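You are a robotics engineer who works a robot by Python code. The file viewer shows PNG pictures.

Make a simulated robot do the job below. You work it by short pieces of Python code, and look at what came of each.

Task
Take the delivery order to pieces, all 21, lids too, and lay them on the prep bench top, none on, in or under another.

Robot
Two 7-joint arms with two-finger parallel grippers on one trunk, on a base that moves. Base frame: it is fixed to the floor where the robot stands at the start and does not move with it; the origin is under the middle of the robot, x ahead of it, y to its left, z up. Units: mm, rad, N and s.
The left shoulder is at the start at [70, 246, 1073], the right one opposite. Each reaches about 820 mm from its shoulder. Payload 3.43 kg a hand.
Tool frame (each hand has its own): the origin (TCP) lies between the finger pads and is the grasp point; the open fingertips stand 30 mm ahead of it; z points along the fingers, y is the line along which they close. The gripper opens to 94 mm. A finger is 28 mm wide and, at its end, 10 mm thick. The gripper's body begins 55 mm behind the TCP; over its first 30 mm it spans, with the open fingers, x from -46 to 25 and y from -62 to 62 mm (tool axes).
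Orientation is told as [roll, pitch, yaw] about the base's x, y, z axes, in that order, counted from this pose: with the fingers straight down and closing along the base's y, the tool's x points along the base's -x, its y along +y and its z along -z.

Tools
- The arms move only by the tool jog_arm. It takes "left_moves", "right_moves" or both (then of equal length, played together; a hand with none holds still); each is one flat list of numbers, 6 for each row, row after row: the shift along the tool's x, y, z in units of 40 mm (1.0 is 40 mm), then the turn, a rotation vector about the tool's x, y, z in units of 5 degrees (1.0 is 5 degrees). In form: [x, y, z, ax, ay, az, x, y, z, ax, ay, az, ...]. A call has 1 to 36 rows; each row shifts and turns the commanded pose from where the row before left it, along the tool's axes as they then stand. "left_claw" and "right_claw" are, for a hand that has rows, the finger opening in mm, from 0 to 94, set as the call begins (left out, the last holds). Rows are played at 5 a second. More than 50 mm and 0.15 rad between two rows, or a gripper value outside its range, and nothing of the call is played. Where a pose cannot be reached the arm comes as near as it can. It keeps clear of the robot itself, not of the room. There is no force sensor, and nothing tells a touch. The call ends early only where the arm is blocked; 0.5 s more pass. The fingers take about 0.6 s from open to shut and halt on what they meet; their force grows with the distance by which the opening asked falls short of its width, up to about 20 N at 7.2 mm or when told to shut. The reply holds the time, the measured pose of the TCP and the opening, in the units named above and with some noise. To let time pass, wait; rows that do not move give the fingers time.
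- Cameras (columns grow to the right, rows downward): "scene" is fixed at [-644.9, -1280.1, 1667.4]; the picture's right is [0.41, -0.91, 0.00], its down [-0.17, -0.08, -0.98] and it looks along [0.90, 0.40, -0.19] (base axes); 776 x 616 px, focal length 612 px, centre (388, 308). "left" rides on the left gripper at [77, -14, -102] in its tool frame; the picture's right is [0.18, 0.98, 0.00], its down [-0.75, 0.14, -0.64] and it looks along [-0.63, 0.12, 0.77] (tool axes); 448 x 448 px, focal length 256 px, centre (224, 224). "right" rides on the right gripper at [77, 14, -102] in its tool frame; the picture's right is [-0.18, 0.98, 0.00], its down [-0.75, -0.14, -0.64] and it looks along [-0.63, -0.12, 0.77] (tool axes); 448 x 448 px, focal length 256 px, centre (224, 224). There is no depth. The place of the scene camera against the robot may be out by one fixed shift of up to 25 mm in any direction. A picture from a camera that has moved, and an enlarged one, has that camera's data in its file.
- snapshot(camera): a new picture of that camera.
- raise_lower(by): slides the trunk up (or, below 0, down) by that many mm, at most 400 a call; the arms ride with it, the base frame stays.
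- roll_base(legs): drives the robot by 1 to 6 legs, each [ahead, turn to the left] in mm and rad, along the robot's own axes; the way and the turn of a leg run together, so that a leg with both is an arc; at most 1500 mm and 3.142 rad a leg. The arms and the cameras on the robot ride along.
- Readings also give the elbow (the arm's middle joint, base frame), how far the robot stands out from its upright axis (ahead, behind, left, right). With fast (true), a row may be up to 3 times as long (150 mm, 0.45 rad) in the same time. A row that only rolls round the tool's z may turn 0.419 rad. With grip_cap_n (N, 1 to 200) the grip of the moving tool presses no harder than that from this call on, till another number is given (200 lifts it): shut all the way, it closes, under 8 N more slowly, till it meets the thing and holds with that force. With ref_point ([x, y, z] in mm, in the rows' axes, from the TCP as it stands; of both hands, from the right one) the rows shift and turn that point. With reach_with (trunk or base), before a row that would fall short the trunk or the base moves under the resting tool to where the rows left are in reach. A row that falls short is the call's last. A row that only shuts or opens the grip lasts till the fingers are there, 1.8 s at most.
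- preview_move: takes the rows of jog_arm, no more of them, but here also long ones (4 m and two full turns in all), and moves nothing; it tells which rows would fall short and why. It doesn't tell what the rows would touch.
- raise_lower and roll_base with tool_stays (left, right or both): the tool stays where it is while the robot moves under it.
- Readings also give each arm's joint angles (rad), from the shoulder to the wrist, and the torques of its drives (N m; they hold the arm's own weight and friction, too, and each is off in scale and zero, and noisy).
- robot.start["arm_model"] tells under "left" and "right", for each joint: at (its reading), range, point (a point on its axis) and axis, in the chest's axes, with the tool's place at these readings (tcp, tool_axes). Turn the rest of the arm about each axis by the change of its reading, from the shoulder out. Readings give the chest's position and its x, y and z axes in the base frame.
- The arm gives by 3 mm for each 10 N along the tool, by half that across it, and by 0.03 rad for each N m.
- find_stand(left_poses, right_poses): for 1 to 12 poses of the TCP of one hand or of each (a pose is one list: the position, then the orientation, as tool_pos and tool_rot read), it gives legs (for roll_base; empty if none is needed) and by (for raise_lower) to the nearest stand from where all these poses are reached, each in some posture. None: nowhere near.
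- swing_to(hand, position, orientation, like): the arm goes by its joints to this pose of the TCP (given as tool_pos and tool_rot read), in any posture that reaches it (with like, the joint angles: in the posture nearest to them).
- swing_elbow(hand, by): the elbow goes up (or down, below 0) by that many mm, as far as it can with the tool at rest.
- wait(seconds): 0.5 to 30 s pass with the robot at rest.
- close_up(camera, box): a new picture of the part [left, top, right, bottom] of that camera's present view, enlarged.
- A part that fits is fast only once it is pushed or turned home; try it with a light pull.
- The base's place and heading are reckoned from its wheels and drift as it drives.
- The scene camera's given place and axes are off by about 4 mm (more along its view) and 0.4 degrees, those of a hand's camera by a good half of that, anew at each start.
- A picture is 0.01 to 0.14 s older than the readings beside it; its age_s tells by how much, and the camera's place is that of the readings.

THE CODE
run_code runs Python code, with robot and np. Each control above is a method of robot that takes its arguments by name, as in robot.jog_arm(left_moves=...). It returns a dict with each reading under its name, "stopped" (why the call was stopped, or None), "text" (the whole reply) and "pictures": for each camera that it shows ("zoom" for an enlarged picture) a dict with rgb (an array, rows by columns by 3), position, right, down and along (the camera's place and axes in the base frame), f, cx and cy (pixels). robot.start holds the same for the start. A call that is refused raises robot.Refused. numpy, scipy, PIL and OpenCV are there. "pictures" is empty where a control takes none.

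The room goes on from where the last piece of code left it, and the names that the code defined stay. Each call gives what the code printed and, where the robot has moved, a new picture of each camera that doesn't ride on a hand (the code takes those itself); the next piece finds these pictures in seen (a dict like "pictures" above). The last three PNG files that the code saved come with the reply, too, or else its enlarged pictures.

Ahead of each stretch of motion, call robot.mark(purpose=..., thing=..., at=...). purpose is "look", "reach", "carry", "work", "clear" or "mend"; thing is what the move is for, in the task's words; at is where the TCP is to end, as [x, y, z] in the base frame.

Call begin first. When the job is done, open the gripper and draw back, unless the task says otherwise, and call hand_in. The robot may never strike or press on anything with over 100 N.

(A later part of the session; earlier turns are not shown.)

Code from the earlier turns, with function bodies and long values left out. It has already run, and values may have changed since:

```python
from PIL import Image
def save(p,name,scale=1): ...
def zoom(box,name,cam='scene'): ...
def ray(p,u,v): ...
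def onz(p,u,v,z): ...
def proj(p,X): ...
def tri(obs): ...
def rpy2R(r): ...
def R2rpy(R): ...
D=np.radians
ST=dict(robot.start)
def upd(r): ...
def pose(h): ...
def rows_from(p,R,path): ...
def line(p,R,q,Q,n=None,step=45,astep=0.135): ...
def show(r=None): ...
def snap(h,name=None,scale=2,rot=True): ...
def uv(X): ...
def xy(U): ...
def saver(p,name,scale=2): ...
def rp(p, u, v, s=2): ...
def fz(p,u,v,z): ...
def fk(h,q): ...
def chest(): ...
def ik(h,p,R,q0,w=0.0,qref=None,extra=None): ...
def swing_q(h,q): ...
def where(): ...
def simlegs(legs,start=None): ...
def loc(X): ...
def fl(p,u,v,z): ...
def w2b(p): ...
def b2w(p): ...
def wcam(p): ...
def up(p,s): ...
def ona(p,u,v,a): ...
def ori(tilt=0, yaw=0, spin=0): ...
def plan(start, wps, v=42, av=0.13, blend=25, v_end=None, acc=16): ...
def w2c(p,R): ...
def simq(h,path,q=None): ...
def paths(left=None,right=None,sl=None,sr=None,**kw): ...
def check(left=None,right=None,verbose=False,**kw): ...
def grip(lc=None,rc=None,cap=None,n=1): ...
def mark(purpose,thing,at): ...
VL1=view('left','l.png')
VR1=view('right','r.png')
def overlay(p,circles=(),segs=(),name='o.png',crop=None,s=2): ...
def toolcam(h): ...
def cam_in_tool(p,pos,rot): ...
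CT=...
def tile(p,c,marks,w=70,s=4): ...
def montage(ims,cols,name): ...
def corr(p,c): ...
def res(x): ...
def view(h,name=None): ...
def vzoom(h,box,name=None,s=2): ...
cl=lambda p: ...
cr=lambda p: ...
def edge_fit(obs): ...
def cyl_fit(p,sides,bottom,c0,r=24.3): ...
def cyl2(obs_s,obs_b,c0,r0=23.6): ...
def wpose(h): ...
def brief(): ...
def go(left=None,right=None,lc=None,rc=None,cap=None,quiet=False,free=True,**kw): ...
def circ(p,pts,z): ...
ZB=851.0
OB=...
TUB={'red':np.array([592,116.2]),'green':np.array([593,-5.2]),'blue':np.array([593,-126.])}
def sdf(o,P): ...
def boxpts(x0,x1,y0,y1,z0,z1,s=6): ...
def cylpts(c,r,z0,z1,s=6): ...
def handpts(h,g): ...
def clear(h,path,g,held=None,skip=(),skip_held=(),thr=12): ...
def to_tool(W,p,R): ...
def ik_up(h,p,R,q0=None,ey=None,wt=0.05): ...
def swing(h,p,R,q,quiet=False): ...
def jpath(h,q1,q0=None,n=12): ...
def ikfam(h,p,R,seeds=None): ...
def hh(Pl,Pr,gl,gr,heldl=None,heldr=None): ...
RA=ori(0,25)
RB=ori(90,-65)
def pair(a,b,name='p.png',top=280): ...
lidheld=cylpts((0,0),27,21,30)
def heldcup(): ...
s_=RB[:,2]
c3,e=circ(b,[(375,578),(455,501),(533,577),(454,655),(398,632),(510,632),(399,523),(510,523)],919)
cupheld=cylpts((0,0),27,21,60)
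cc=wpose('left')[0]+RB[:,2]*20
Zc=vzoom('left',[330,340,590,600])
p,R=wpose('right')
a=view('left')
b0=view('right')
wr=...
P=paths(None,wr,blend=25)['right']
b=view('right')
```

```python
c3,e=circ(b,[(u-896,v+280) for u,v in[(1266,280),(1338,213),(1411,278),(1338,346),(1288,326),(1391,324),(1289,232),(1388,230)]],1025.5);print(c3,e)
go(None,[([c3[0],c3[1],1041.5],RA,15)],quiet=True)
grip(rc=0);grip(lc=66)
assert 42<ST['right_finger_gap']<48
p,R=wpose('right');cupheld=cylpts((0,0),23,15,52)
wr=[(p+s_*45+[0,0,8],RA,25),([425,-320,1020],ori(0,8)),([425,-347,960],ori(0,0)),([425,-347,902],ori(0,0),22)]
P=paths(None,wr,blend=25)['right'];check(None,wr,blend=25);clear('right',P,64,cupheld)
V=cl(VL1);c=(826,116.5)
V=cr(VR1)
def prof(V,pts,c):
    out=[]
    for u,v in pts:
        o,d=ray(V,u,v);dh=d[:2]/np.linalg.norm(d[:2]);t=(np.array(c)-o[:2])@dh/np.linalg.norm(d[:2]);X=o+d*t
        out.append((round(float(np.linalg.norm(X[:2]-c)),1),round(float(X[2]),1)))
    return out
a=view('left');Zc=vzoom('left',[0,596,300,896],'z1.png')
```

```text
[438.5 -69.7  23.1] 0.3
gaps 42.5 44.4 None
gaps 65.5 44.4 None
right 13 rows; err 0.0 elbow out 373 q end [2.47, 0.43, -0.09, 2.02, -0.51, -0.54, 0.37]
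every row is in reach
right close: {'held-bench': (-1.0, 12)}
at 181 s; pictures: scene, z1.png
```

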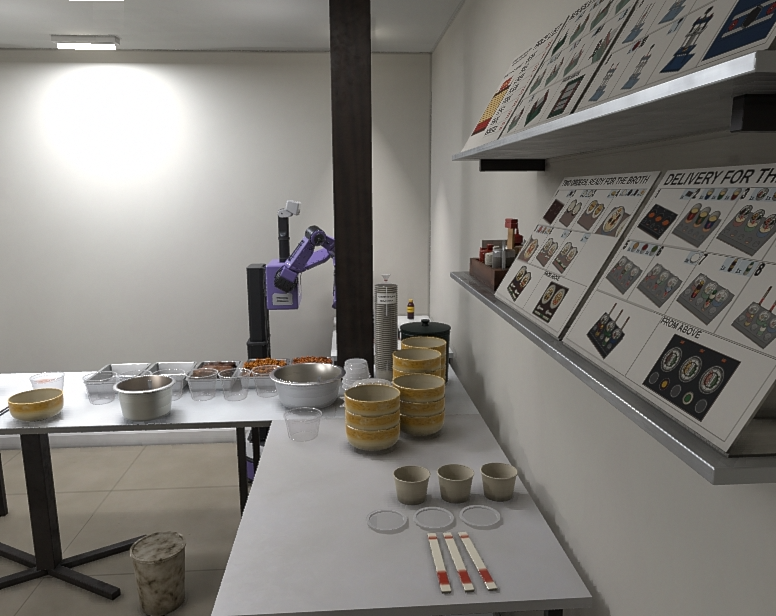

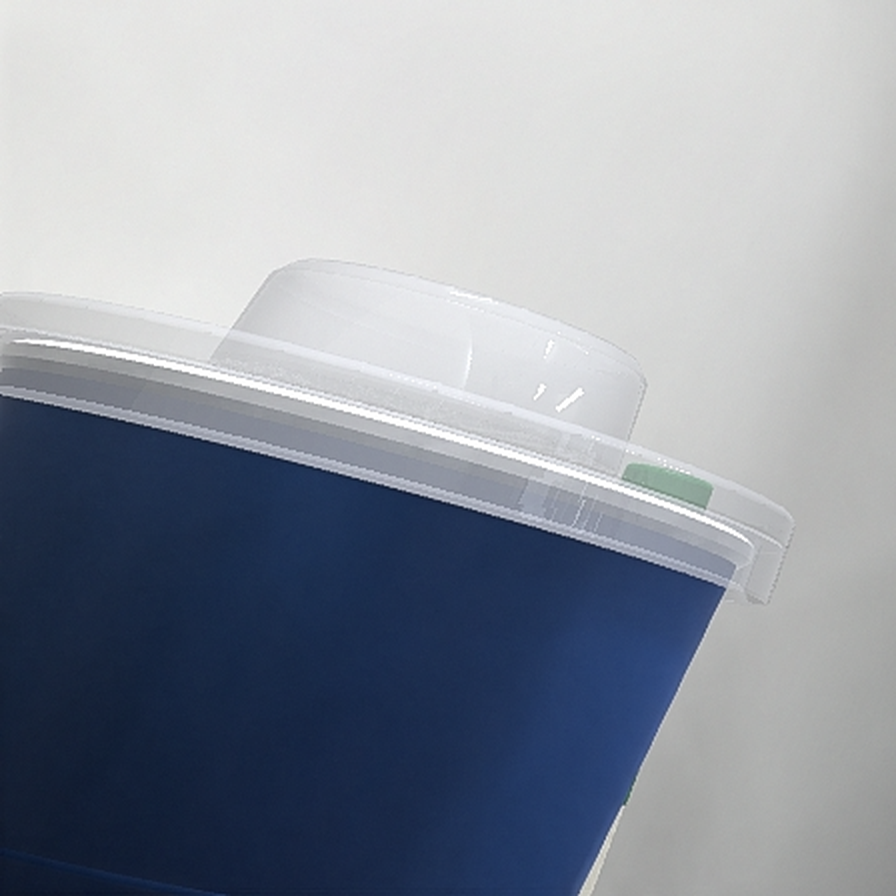

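```python
cB=(592.5,-126)
print('wall',prof(Zc,[(725,590),(632,790),(582,893)],cB))
print('lid',prof(Zc,[(767,603),(795,520),(752,545)],cB))
print('knob',prof(Zc,[(646,383),(634,440),(272,272),(225,335)],cB))
print('left side',prof(a,[(66,785),(50,865),(0,700)],cB))
save(a,'l.png')
```

```text
wall [(46.4, 937.6), (44.3, 915.9), (43.0, 905.7)]
lid [(52.3, 937.3), (52.1, 947.0), (47.7, 943.1)]
knob [(25.9, 958.3), (27.5, 951.4), (25.2, 958.2), (26.1, 950.1)]
left side [(15.2, 927.0), (6.9, 905.3), (49.6, 945.6)]
at 181 s; pictures: l.png
```

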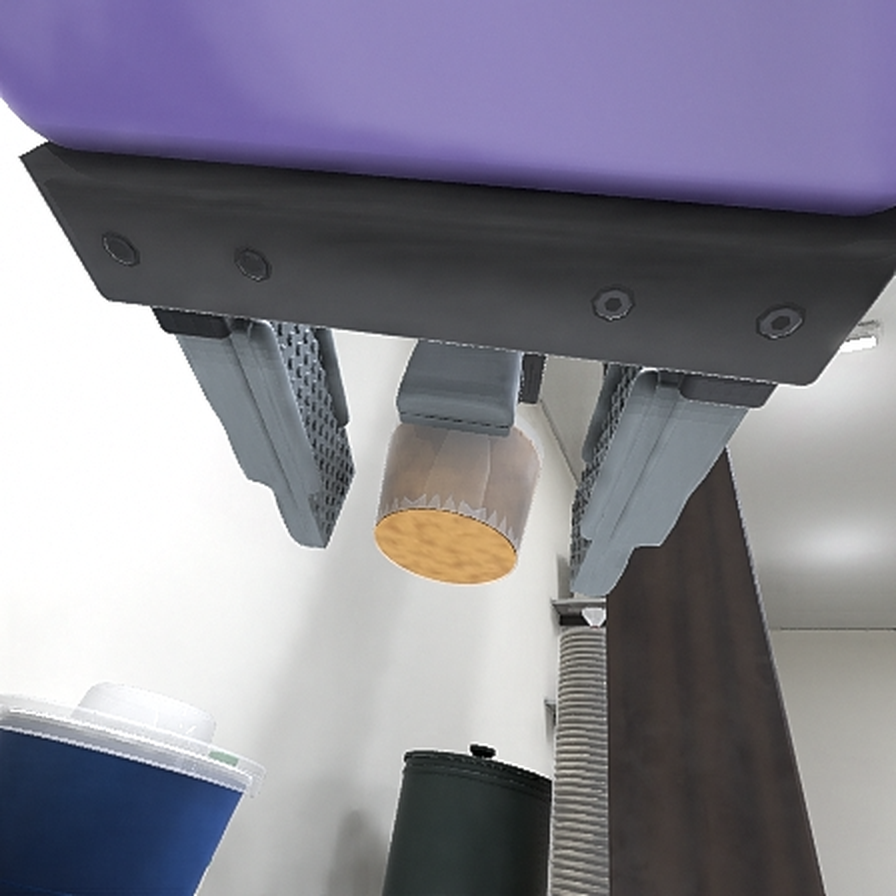

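```python
for k,c in TUB.items():
    OB['tub_'+k]=('cyl',*c,46.5,ZB,944);OB['lid_'+k]=('cyl',*c,53,937,947.5);OB['knob_'+k]=('cyl',*c,27,947,960.5)
def campts(h):
    M=np.array([CT[h]['right'],CT[h]['down'],CT[h]['along']]).T
    return boxpts(-17,17,-17,17,-32,3,8)@M.T+CT[h]['position']
def handpts(h,g):
    f=[]
    for s in(1,-1):
        f+=[boxpts(-14,14,s*g/2,s*(g/2+10),12,30,4),boxpts(-16,16,s*g/2,s*(g/2+15),-55,12)]
    return {'fingers':np.vstack(f),'body':np.vstack([boxpts(-25,25,-62,62,-85,-55,8),boxpts(-46,-25,-17,17,-100,-55,6),boxpts(-42,42,-55,55,-135,-80,12),cylpts((0,0),52,-240,-135,15)]),'camera':campts(h)}
MT=np.array([505,-100.]);ZT=905.;RB=ori(61,-55);sB=np.array([np.cos(D(-55)),np.sin(D(-55)),0])
Bg=np.r_[MT,ZT+53.5]-sB*24;Bpre=Bg-sB*70
wl=[(Bpre,RB)]
P=paths(wl,wr,blend=25);check(wl,wr,blend=25);clear('left',P['left'],94);hh(P['left'],P['right'],94,45,None,cupheld)
```

```text
left 13 rows; err 0.0 elbow out 260 q end [2.3, -0.06, 0.4, 2.17, -0.81, 0.92, -0.39]
right 13 rows; err 0.0 elbow out 373 q end [2.47, 0.43, -0.09, 2.02, -0.51, -0.54, 0.37]
every row is in reach
left close: {}
hands: {'fingers-fingers': (28, 2), 'fingers-held': (25, 0)}
at 181 s; pictures: scene
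```

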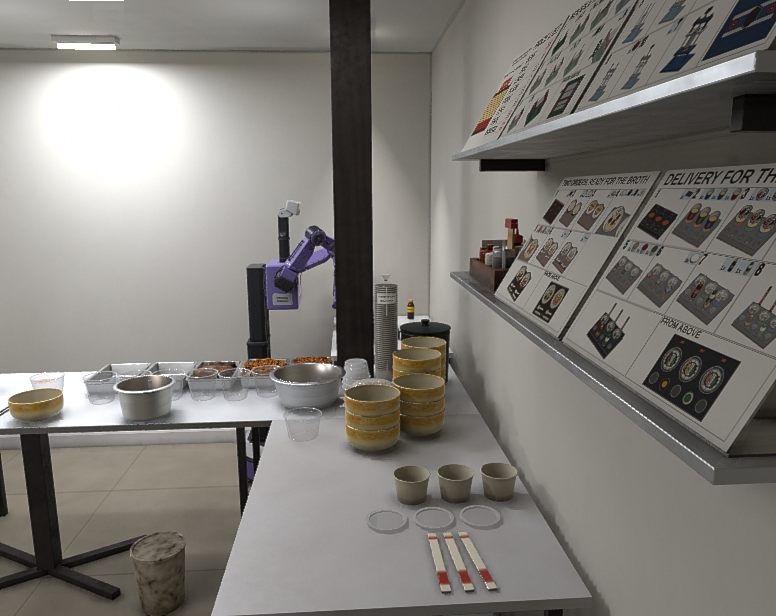

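```python
mark('carry','the right sauce cup',[425,-347,902])
go(wl,wr,blend=25,v_end=5,lc=94,quiet=True)
mark('clear','the right sauce cup',[425,-347,980])
grip(rc=66)
OB['cup_R']=('cyl',425,-347,23,ZB,888)
b0=view('right')
RA=ori(0,-30)
wr=[([428,-345,970],ori(0,0),30),([540,-200,1030],ori(0,-20)),([592.5,-126,1020],RA)]
P=paths(None,wr,blend=35)['right'];check(None,wr,blend=35);clear('right',P,70);hh(None,P,94,70)
mark('reach','the blue tub lid',[592.5,-126,979])
go(None,wr,blend=35,rc=72,v_end=14)
b=view('right');pair(b0,b)
```

```text
gaps 93.7 66.3 None
right 11 rows; err 0.0 elbow out 373 q end [2.28, -0.08, 0.26, 1.27, 0.16, -1.2, 1.17]
every row is in reach
right close: {'fingers-cup_R': (11.7, 0)}
hands: {}
left [451.  -23.9 958. ] off [-0.1 -0.7 -0.4] tilt 61.1 gap 93.7 elbow [ 306.  217. 1365.] q [2.3, -0.07, 0.4, 2.16, -0.82, 0.92, -0.38]
right [ 591.4 -124.5 1019.5] off [-1.1  1.5 -0.5] tilt 0.3 gap 72.4 elbow [ 303. -213. 1362.] q [2.28, -0.08, 0.26, 1.28, 0.15, -1.2, 1.18]
t 187.5 stopped None out [652.0, 272.0, 309.0, 309.0] chest z 1193.4
at 187 s; pictures: scene, p.png
```

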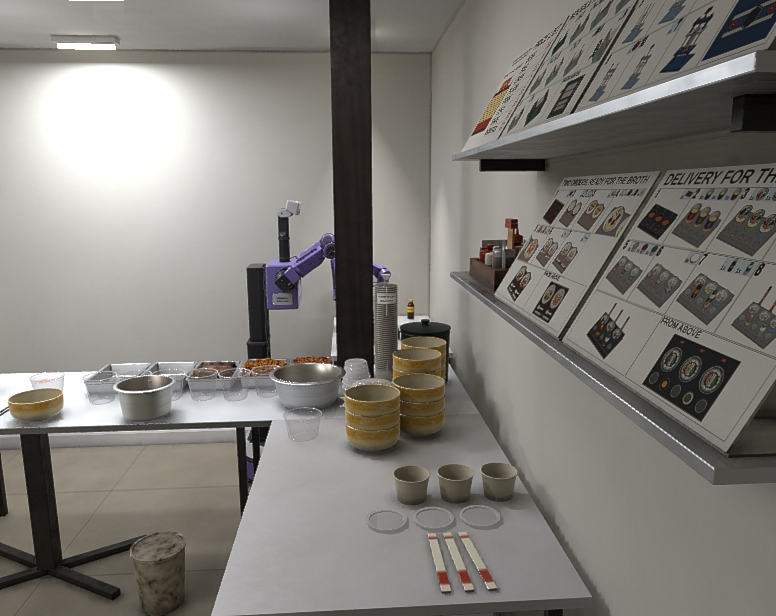

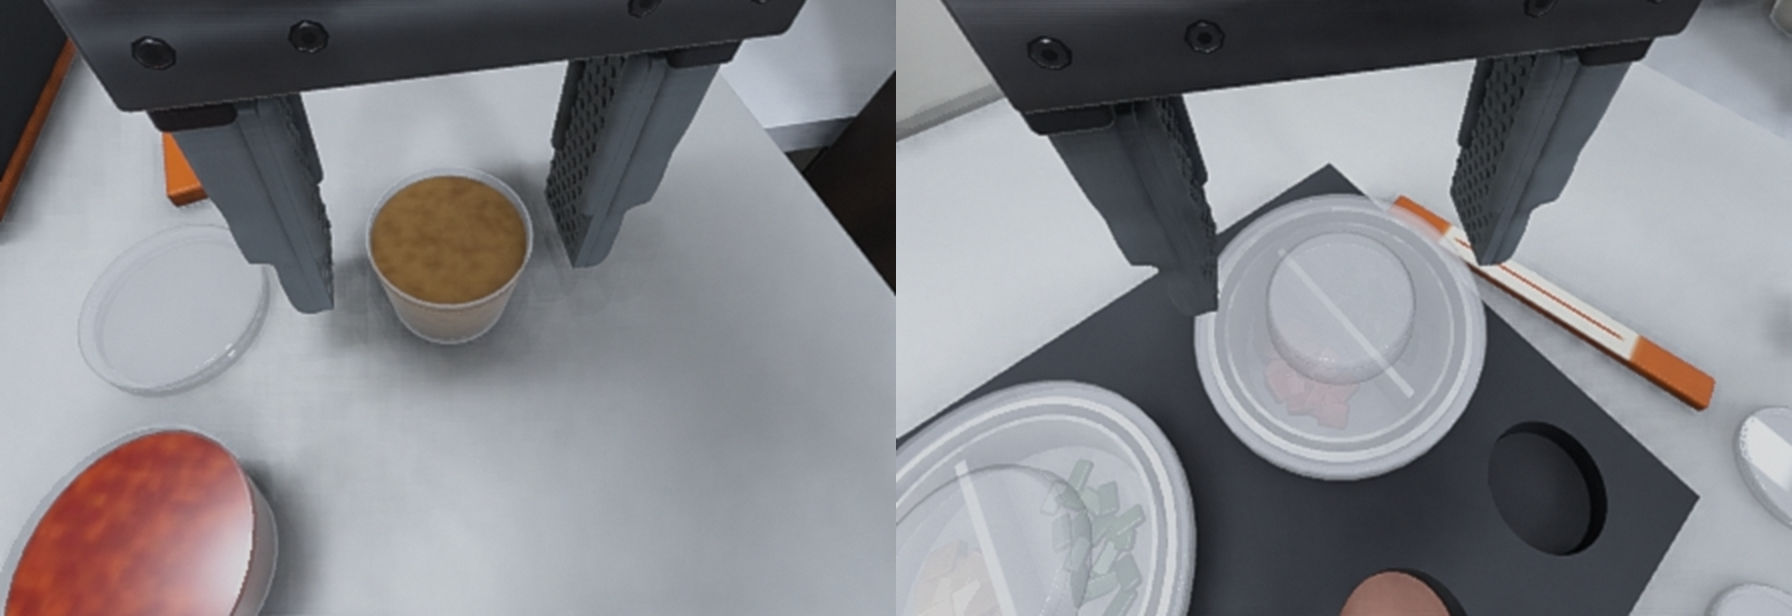

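```python
c3,e=circ(b,[(u-896,v+280) for u,v in[(1195,335),(1340,194),(1487,335),(1240,232),(1440,228)]],946);print(c3,e)
c4,e=circ(b,[(u-896,v+280) for u,v in[(1269,300),(1341,232),(1414,298),(1290,252),(1392,250)]],959);print(c4,e)
print('divider',onz(b,1280-896,530,940),onz(b,1412-896,676,940))
cB=(c3[:2]+c4[:2])/2
go(None,[([*cB,978.7],RA,18)],v_end=5,quiet=True)
grip(rc=0)
b0=view('right');a0=view('left');t0=np.array(ST['right_joint torques'])
mark('work','the blue tub lid',[*cB,1025])
go(None,[([*cB,996],RA,6)],v_end=6,free=False)
print(np.array(ST['right_joint torques'])-t0)
a=view('left');b=view('right')
def quad(a0,b0,a,b,top=280): Image.fromarray(np.vstack([np.hstack([a0['rgb'][top:],b0['rgb'][top:]]),np.hstack([a['rgb'][top:],b['rgb'][top:]])])).save('p.png')
quad(a0,b0,a,b)
```

```text
[ 594.3 -125.6   52.8] 0.5
[ 593.9 -125.3   25.1] 0.2
divider [ 632.1 -124.3  940. ] [ 556.6 -125.2  940. ]
gaps 93.7 51.5 None
left [451.4 -23.8 957.9] off [ 0.3 -0.6 -0.5] tilt 61.1 gap 93.7 elbow [ 306.  217. 1365.] q [2.3, -0.07, 0.4, 2.16, -0.82, 0.92, -0.38]
right [ 595.2 -126.9  995. ] off [ 1.1 -1.4 -1. ] tilt 0.2 gap 51.5 elbow [ 313. -213. 1351.] q [2.24, -0.09, 0.25, 1.27, 0.14, -1.14, 1.15]
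t 190.7 stopped None out [654.0, 272.0, 309.0, 309.0] chest z 1193.4
[ 2.   0.6  0.6 -0.5  0.1 -0.1  0. ]
at 191 s; pictures: scene, p.png
```

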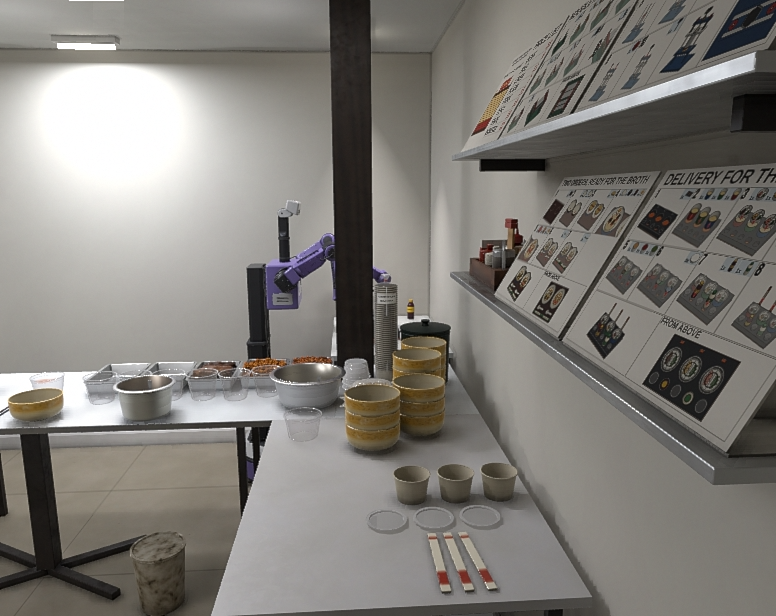

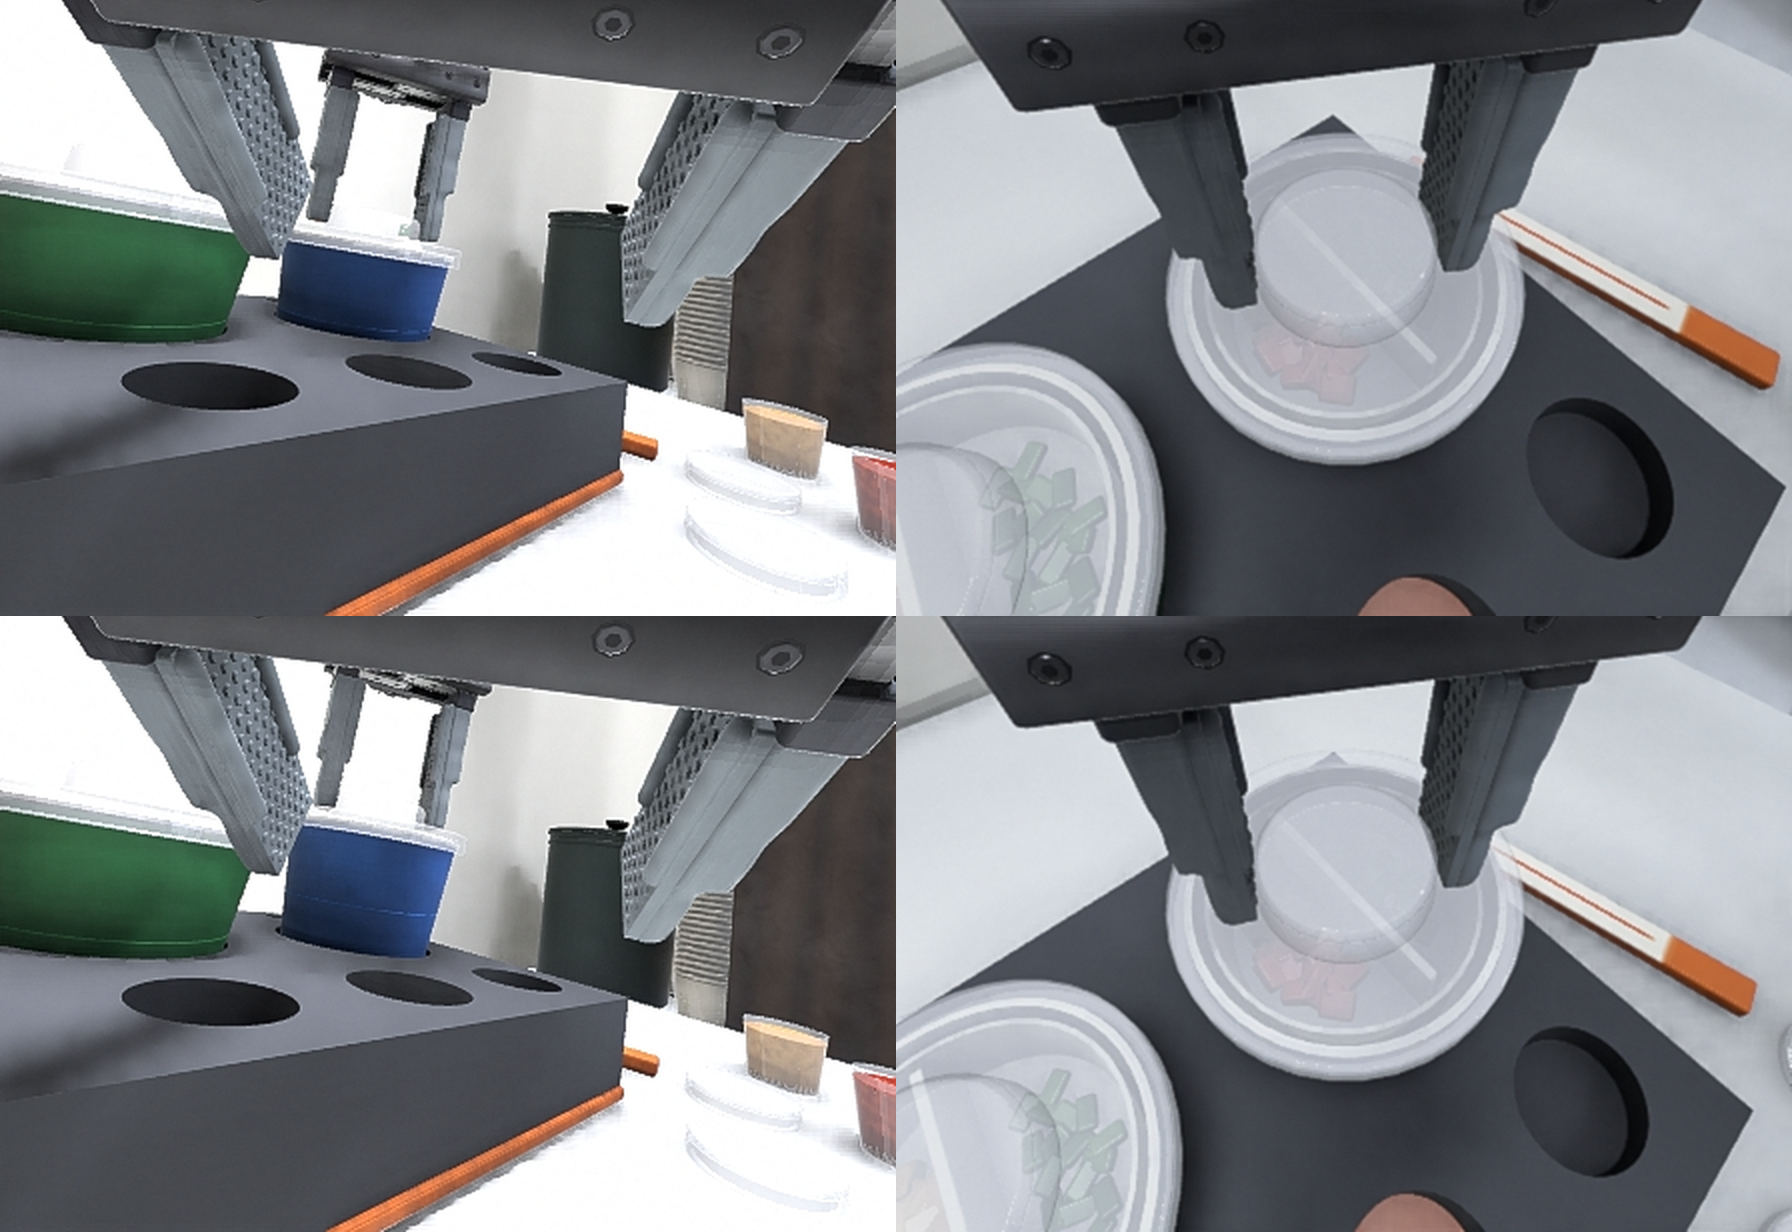

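```python
def popt(k):
    for n in('tub_','lid_','knob_'): OB.pop(n+k,None)
popt('blue')
tubheld=np.vstack([cylpts((0,0),53,31,42),cylpts((0,0),46,42,70),cylpts((0,0),43,70,95),cylpts((0,0),40,95,120)])
wr=[([*cB,1028],RA,12),([*MT,1026.7],RA,18)]
P=paths(None,wr,blend=5)['right'];clear('right',P,52,tubheld);hh(None,P,94,52,None,tubheld)
mark('carry','the blue tub',[*MT,1026.7])
go(None,wr,blend=5,v_end=5,acc=5)
a=view('left');b=view('right');pair(a,b)
ZT=907
overlay(a,[(*MT,ZT,38),(*MT,ZT+78.3,46.5,(255,255,0)),(*MT,ZT+78.3,52.7,(255,0,0))],name='z1.png',crop=(250,330,680,760))
```

```text
right close: {'held-carrier': (-18.0, 0)}
hands: {}
left [451.2 -23.9 957.9] off [ 0.2 -0.6 -0.5] tilt 61.1 gap 93.7 elbow [ 303.  219. 1363.] q [2.3, -0.06, 0.4, 2.17, -0.82, 0.92, -0.38]
right [ 505.1 -100.9 1026.6] off [ 0.1 -0.9 -0.1] tilt 0.2 gap 51.5 elbow [ 256. -209. 1414.] q [2.54, -0.1, 0.32, 1.69, 0.13, -0.99, 1.2]
t 192.9 stopped None out [565.0, 272.0, 309.0, 309.0] chest z 1193.2
at 193 s; pictures: scene, p.png, z1.png
```

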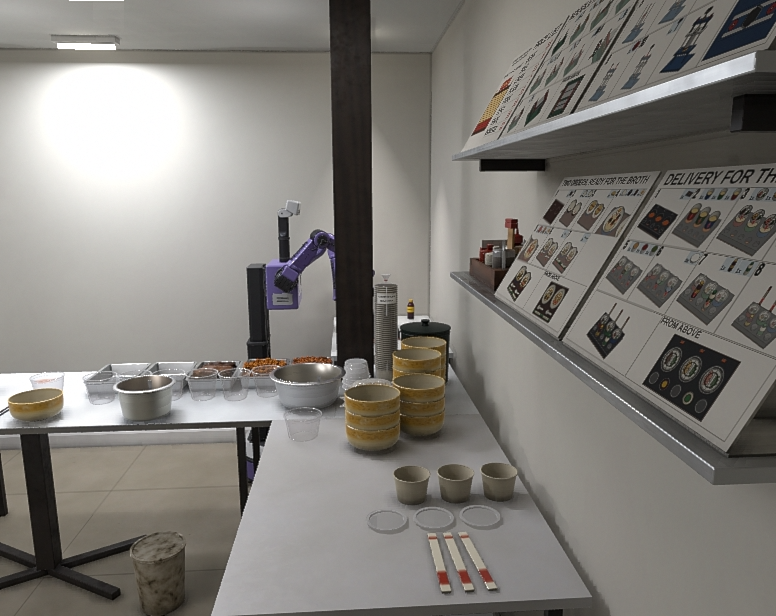

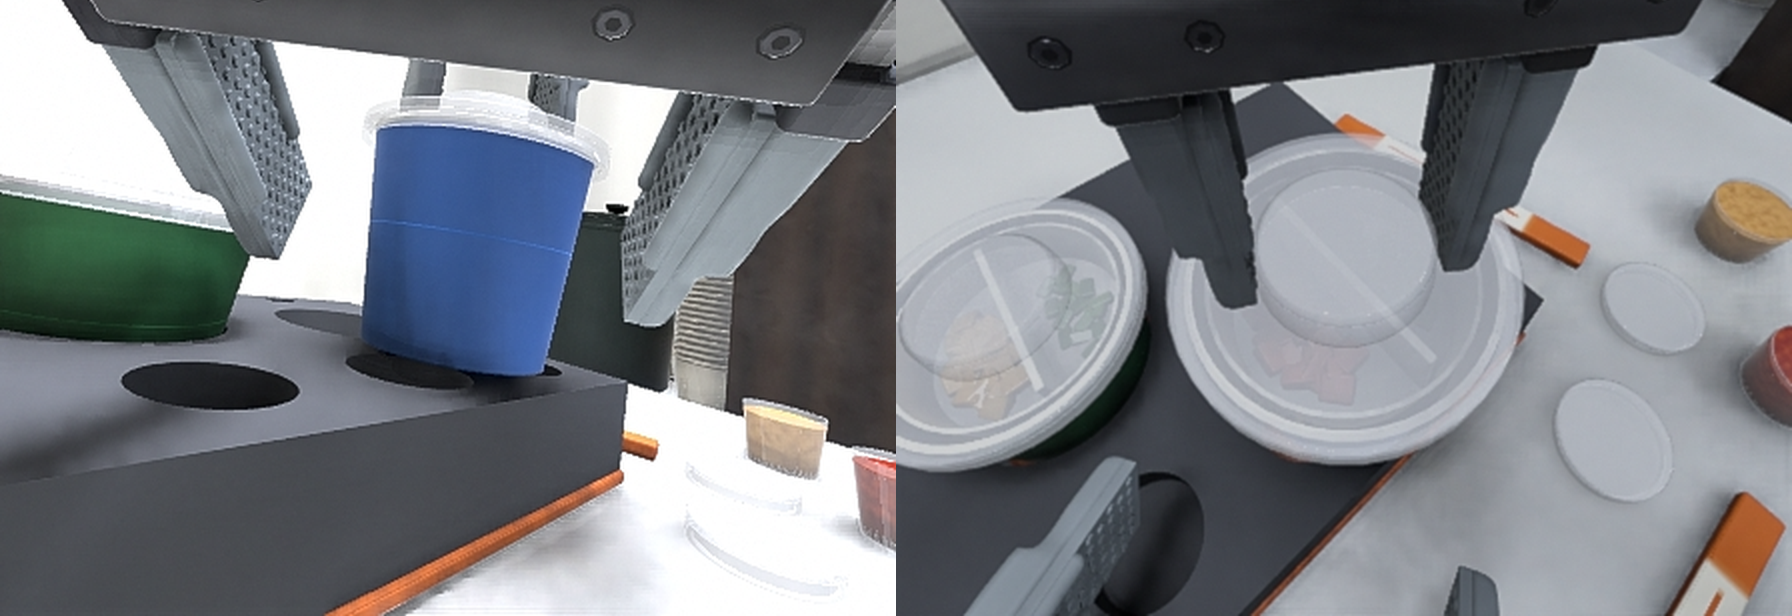

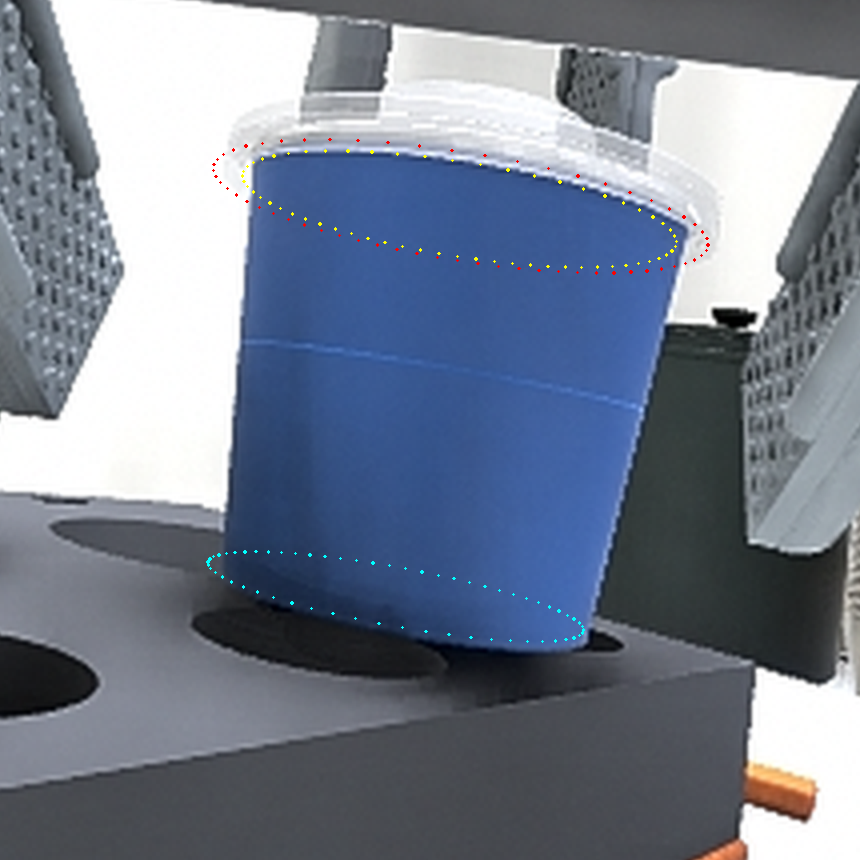

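```python
ZT=905;MT2=MT+[-1.4,-1.0]
Bg=np.r_[MT2,ZT+54.5]-sB*23.5
P=paths([(Bg,RB,20)])['left'];clear('left',P,94);hh(P,None,94,52,None,tubheld)
mark('reach','the blue tub (to hold it)',Bg)
go([(Bg,RB,20)],quiet=True)
grip(lc=0)
a0=view('left');b0=view('right')
mark('work','the blue tub lid (pull it off)',[*MT,1040])
p,R=wpose('right')
go(None,[(p+[0,0,14],R,3.5)],v_end=3.5,free=False)
a=view('left');b=view('right');quad(a0,b0,a,b)
```

```text
left close: {}
hands: {'fingers-fingers': (24, 3), 'body-fingers': (22, 3), 'fingers-held': (1, 3), 'body-held': (12, 3)}
gaps 88.0 51.6 None
left [490.5 -82.9 958.3] off [ 0.2 -1.4 -1.4] tilt 60.7 gap 88.0 elbow [ 309.  187. 1351.] q [2.24, -0.17, 0.48, 1.94, -0.7, 0.75, -0.29]
right [ 505.3 -101.6 1041.6] off [ 0.3 -1.3  0.9] tilt 0.2 gap 51.6 elbow [ 248. -208. 1422.] q [2.57, -0.09, 0.33, 1.69, 0.14, -1.03, 1.21]
t 196.3 stopped None out [566.0, 272.0, 309.0, 309.0] chest z 1193.2
at 196 s; pictures: scene, p.png
```

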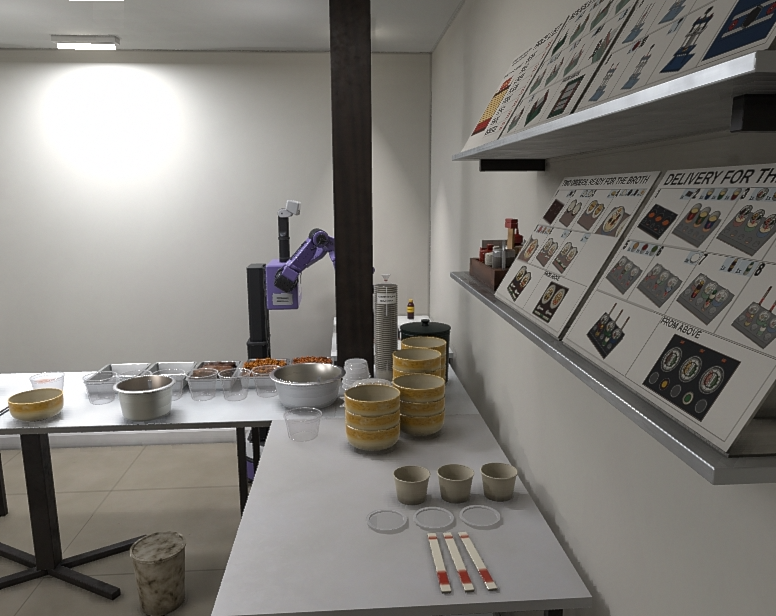

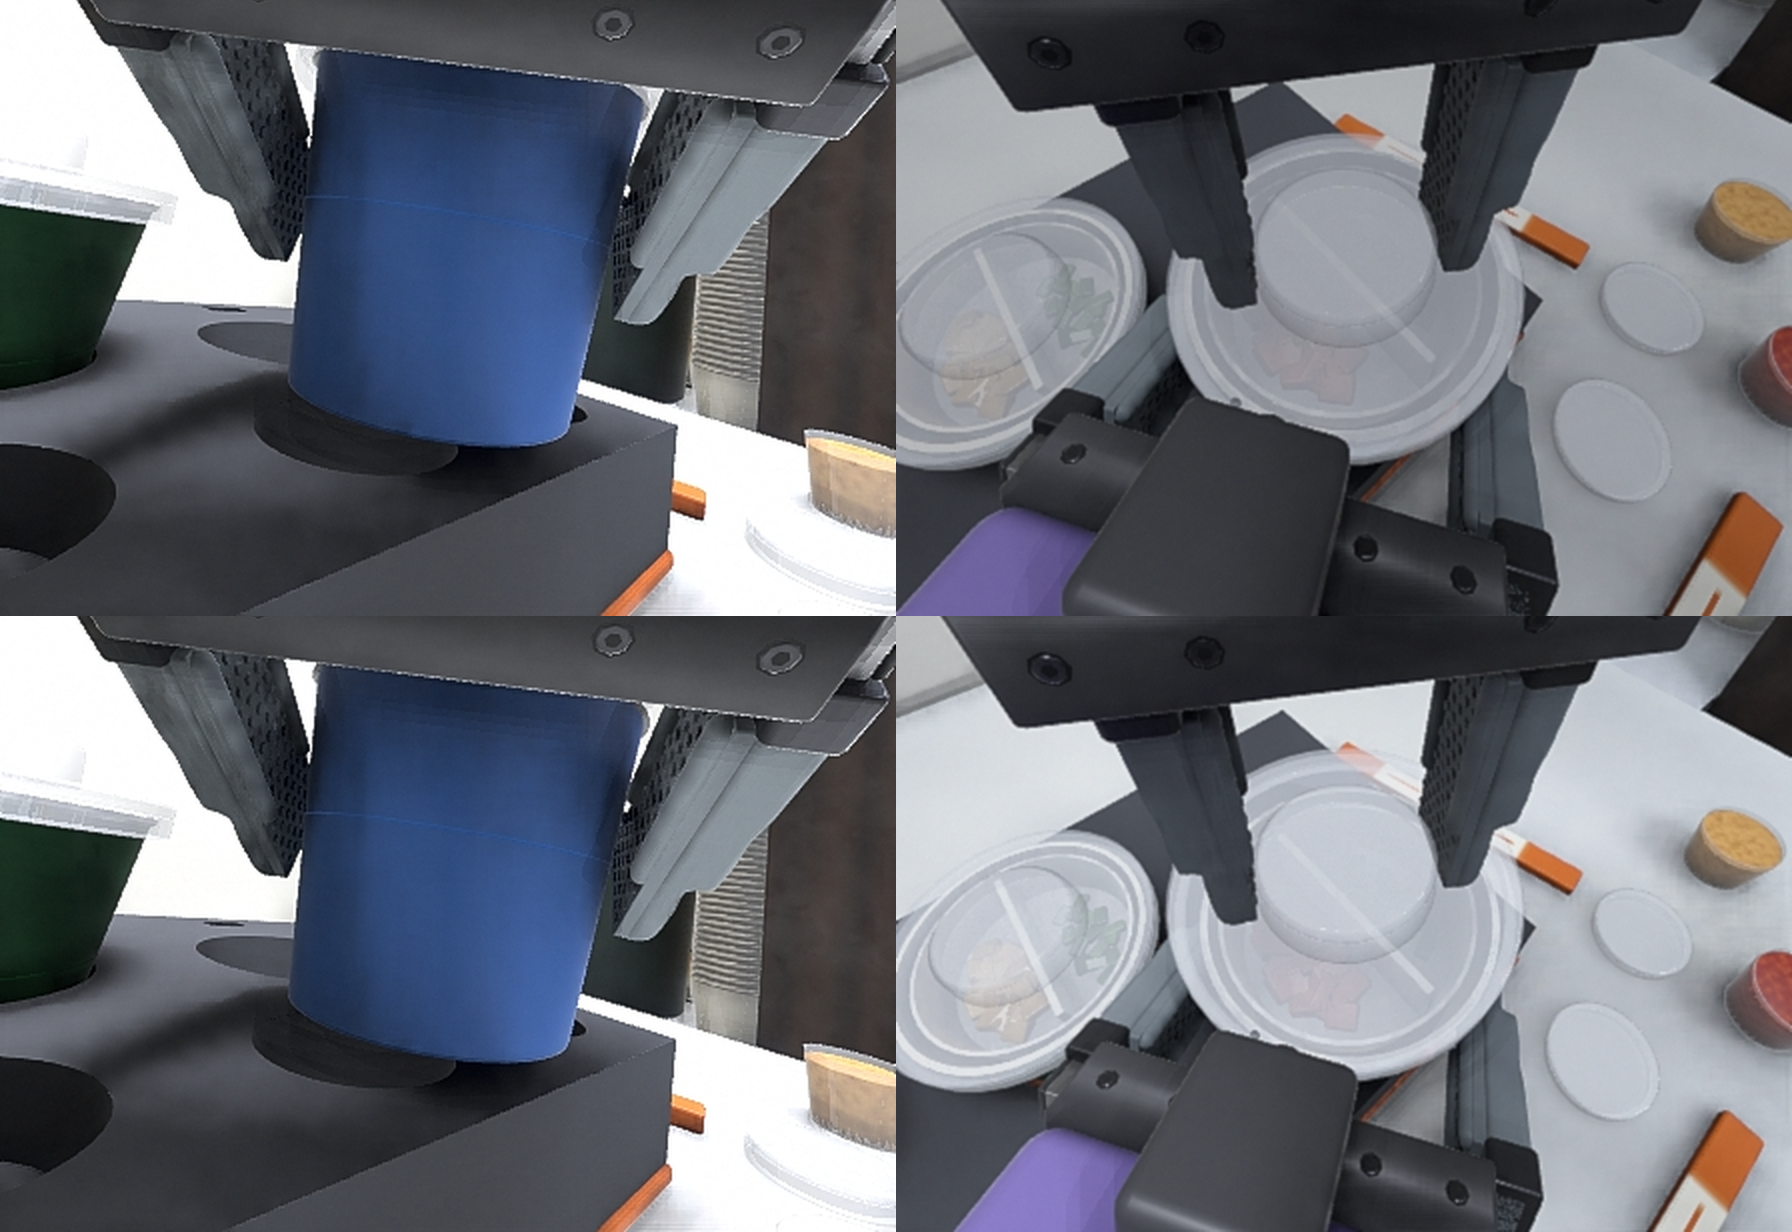

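```python
blid=np.vstack([cylpts((0,0),53,31,41.4),cylpts((0,0),26,18,31)])
def heldtub(h,c,zb):
    return to_tool(np.vstack([cylpts(c,39,zb,zb+25),cylpts(c,43,zb+25,zb+55),cylpts(c,47.5,zb+55,zb+87)]),*wpose(h))
HT=heldtub('left',MT2,ZT)
p,R=wpose('right')
wr=[(p+sB*45+[0,0,12],RA,22),([500,-330,1030],ori(0,-15)),([490,-424,970],ori(0,-10)),([490,-424,892.2],ori(0,-10),25)]
P=paths(None,wr,blend=25)['right'];check(None,wr,blend=25);clear('right',P,66,blid);hh(None,P,88,52,HT,blid)
mark('carry','the blue tub lid',[490,-424,892])
go(None,wr,blend=25,v_end=5)
mark('clear','the blue tub lid',[490,-424,960])
grip(rc=68)
OB['lid_blue']=('cyl',490,-424,53,ZB,861.5);OB['knob_blue']=('cyl',490,-424,27,ZB,875)
b0=view('right')
wr=[([490,-420,950],ori(0,-10),30),([500,-250,1070],ori(0,-3)),([MT2[0],MT2[1],1068],ori(0,0))]
P=paths(None,wr,blend=35)['right'];check(None,wr,blend=35);clear('right',P,68);hh(None,P,88,68,HT)
```

```text
right 14 rows; err 0.0 elbow out 408 q end [2.31, 0.59, -0.05, 1.64, -0.39, -0.76, 0.37]
every row is in reach
right close: {'fingers-bench': (11.2, 13), 'held-bench': (-0.2, 13)}
hands: {'held-fingers': (23, 0), 'fingers-held': (25, 0), 'body-held': (18, 0), 'held-held': (12, 0)}
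left [490.6 -83.1 958.5] off [ 0.2 -1.5 -1.2] tilt 60.7 gap 88.0 elbow [ 308.  184. 1351.] q [2.24, -0.17, 0.48, 1.94, -0.7, 0.75, -0.29]
right [ 492.3 -424.2  892.9] off [ 2.3 -0.2  0.7] tilt 0.1 gap 51.6 elbow [ 264. -408. 1331.] q [2.3, 0.59, -0.04, 1.63, -0.39, -0.77, 0.37]
t 199.7 stopped None out [555.0, 272.0, 309.0, 485.0] chest z 1193.2
gaps 88.0 68.5 None
right 12 rows; err 0.0 elbow out 406 q end [2.58, 0.02, 0.43, 1.67, 0.02, -1.14, 0.83]
every row is in reach
right close: {'fingers-lid_blue': (7.3, 0), 'fingers-knob_blue': (6.1, 0)}
hands: {'body-fingers': (13, 11)}
at 200 s; pictures: scene
```

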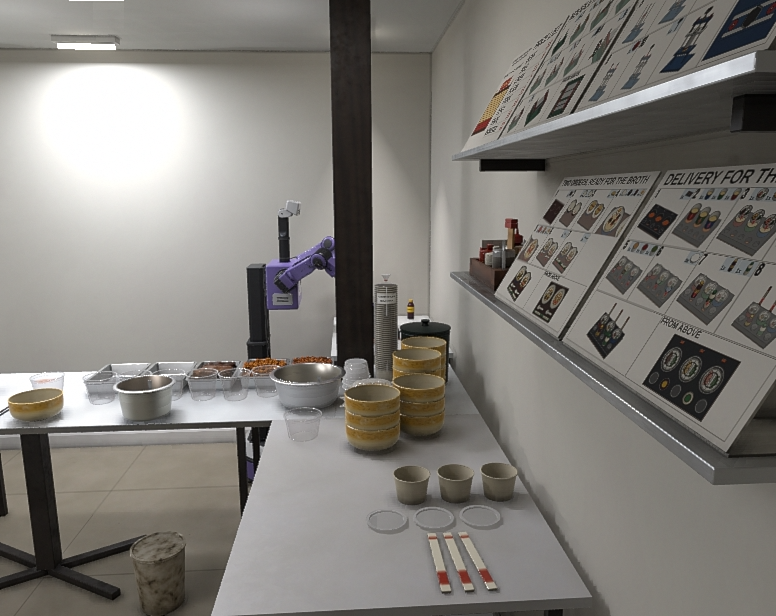

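```python
mark('reach','the blue tub insert',[MT2[0],MT2[1],1010])
go(None,wr,blend=35,v_end=12)
b=view('right');pair(b0,b);Zc=vzoom('right',[270,430,630,790],'z1.png')
```

```text
left [490.5 -82.8 958.5] off [ 0.2 -1.3 -1.2] tilt 60.8 gap 88.0 elbow [ 308.  184. 1351.] q [2.24, -0.17, 0.48, 1.94, -0.7, 0.75, -0.29]
right [ 504.  -100.8 1065.2] off [ 0.4  0.2 -2.8] tilt 0.0 gap 68.5 elbow [ 245. -237. 1426.] q [2.58, 0.01, 0.42, 1.68, 0.03, -1.13, 0.82]
t 203.2 stopped None out [564.0, 272.0, 309.0, 309.0] chest z 1193.5
at 203 s; pictures: scene, p.png, z1.png
```

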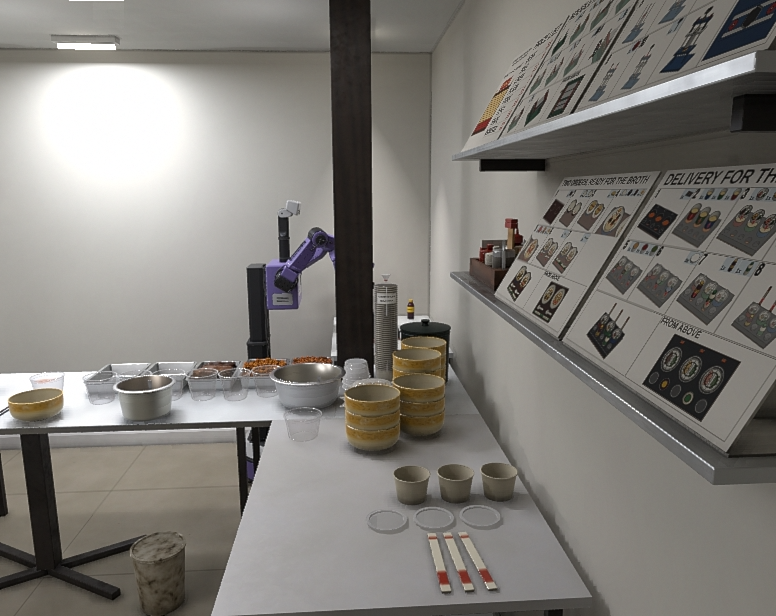

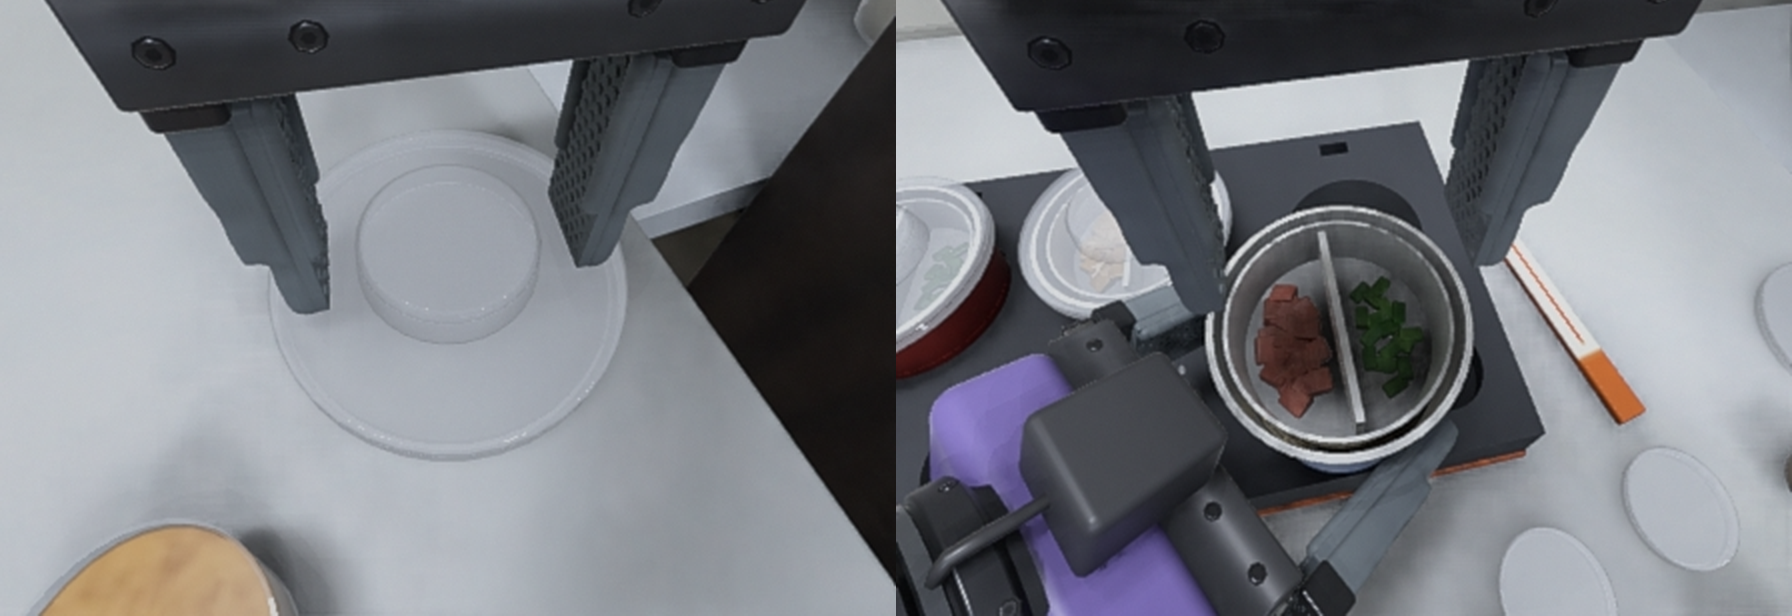

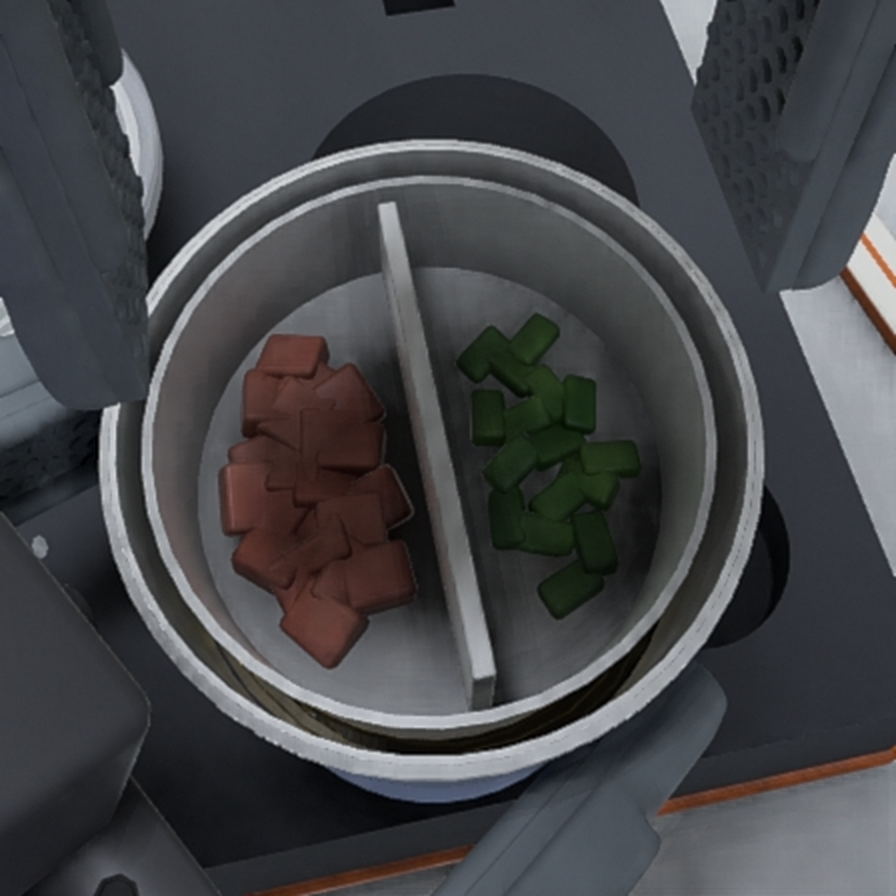

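```python
print('tub rim',circ(Zc,[(98,470),(430,139),(765,450),(440,780),(200,235),(670,230),(200,690),(670,680)],991))
for z in(991,988,985,982): print(z,'insert rim',circ(Zc,[(140,455),(430,175),(717,450),(440,731),(225,255),(632,250),(228,655),(635,650)],z),'divider',onz(Zc,387,205,z),onz(Zc,484,675,z))
for z in(966,962,958): print(z,'floor',circ(Zc,[(198,490),(430,267),(662,480),(280,325),(590,325)],z),onz(Zc,481,708,z))
print('thick',onz(Zc,471,675,986)-onz(Zc,496,672,986))
print('two views',tri([(b,1321-896,233+280),(b0x,1280-896,530)]) if 0 else '')
```

```text
tub rim (array([503.3, -99.5,  48.3]), 0.5)
991 insert rim (array([502.4, -98.7,  42. ]), 0.3) divider [539. -98. 991.] [466.2 -99.5 991. ]
988 insert rim (array([503.8, -98.9,  42.7]), 0.3) divider [541.  -98.2 988. ] [466.9 -99.7 988. ]
985 insert rim (array([505.1, -99.1,  43.5]), 0.3) divider [542.9 -98.4 985. ] [ 467.6 -100.   985. ]
982 insert rim (array([506.4, -99.3,  44.2]), 0.3) divider [544.9 -98.6 982. ] [ 468.3 -100.2  982. ]
966 floor (array([503.8, -99.1,  37.4]), 0.3) [ 467.9 -100.1  966. ]
962 floor (array([505.4, -99.4,  38.2]), 0.4) [ 468.7 -100.3  962. ]
958 floor (array([506.9, -99.6,  38.9]), 0.4) [ 469.6 -100.6  958. ]
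thick [0.2 3.3 0. ]
two views
at 203 s; pictures: none, as the robot has not moved
```

```python
cI=np.array([503.6,-98.9]);RI=ori(0,1)
P=paths(None,[([*cI,1010],RI,14)])['right'];hh(None,P,88,16,None)
go(None,[([*cI,1010],RI,12)],rc=16,v_end=5)
grip(rc=0)
b0=view('right');a0=view('left')
mark('carry','the blue tub insert',[368,-425,897])
go(None,[([*cI,1044],RI,10)],v_end=10,free=False)
a=view('left');b=view('right');quad(a0,b0,a,b)
```

```text
hands: {'fingers-fingers': (23, 4), 'body-fingers': (20, 4), 'body-body': (25, 4)}
left [490.5 -82.9 958.5] off [ 0.2 -1.4 -1.2] tilt 60.8 gap 88.0 elbow [ 308.  184. 1351.] q [2.24, -0.17, 0.48, 1.94, -0.7, 0.75, -0.29]
right [ 503.3 -100.1 1010. ] off [-0.3 -1.2  0. ] tilt 0.1 gap 16.3 elbow [ 270. -231. 1404.] q [2.47, -0.01, 0.4, 1.7, -0.06, -0.98, 0.79]
t 204.8 stopped None out [565.0, 272.0, 309.0, 309.0] chest z 1193.1
gaps 88.0 2.6 None
left [490.5 -82.9 958.6] off [ 0.2 -1.4 -1.1] tilt 60.8 gap 88.0 elbow [ 308.  184. 1351.] q [2.24, -0.17, 0.48, 1.94, -0.7, 0.75, -0.29]
right [ 503.4  -98.2 1045.4] off [-0.2  0.7  1.4] tilt 0.1 gap 2.6 elbow [ 255. -235. 1416.] q [2.54, 0.0, 0.42, 1.69, -0.01, -1.07, 0.8]
t 206.7 stopped None out [565.0, 272.0, 309.0, 309.0] chest z 1193.1
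at 207 s; pictures: scene, p.png
```

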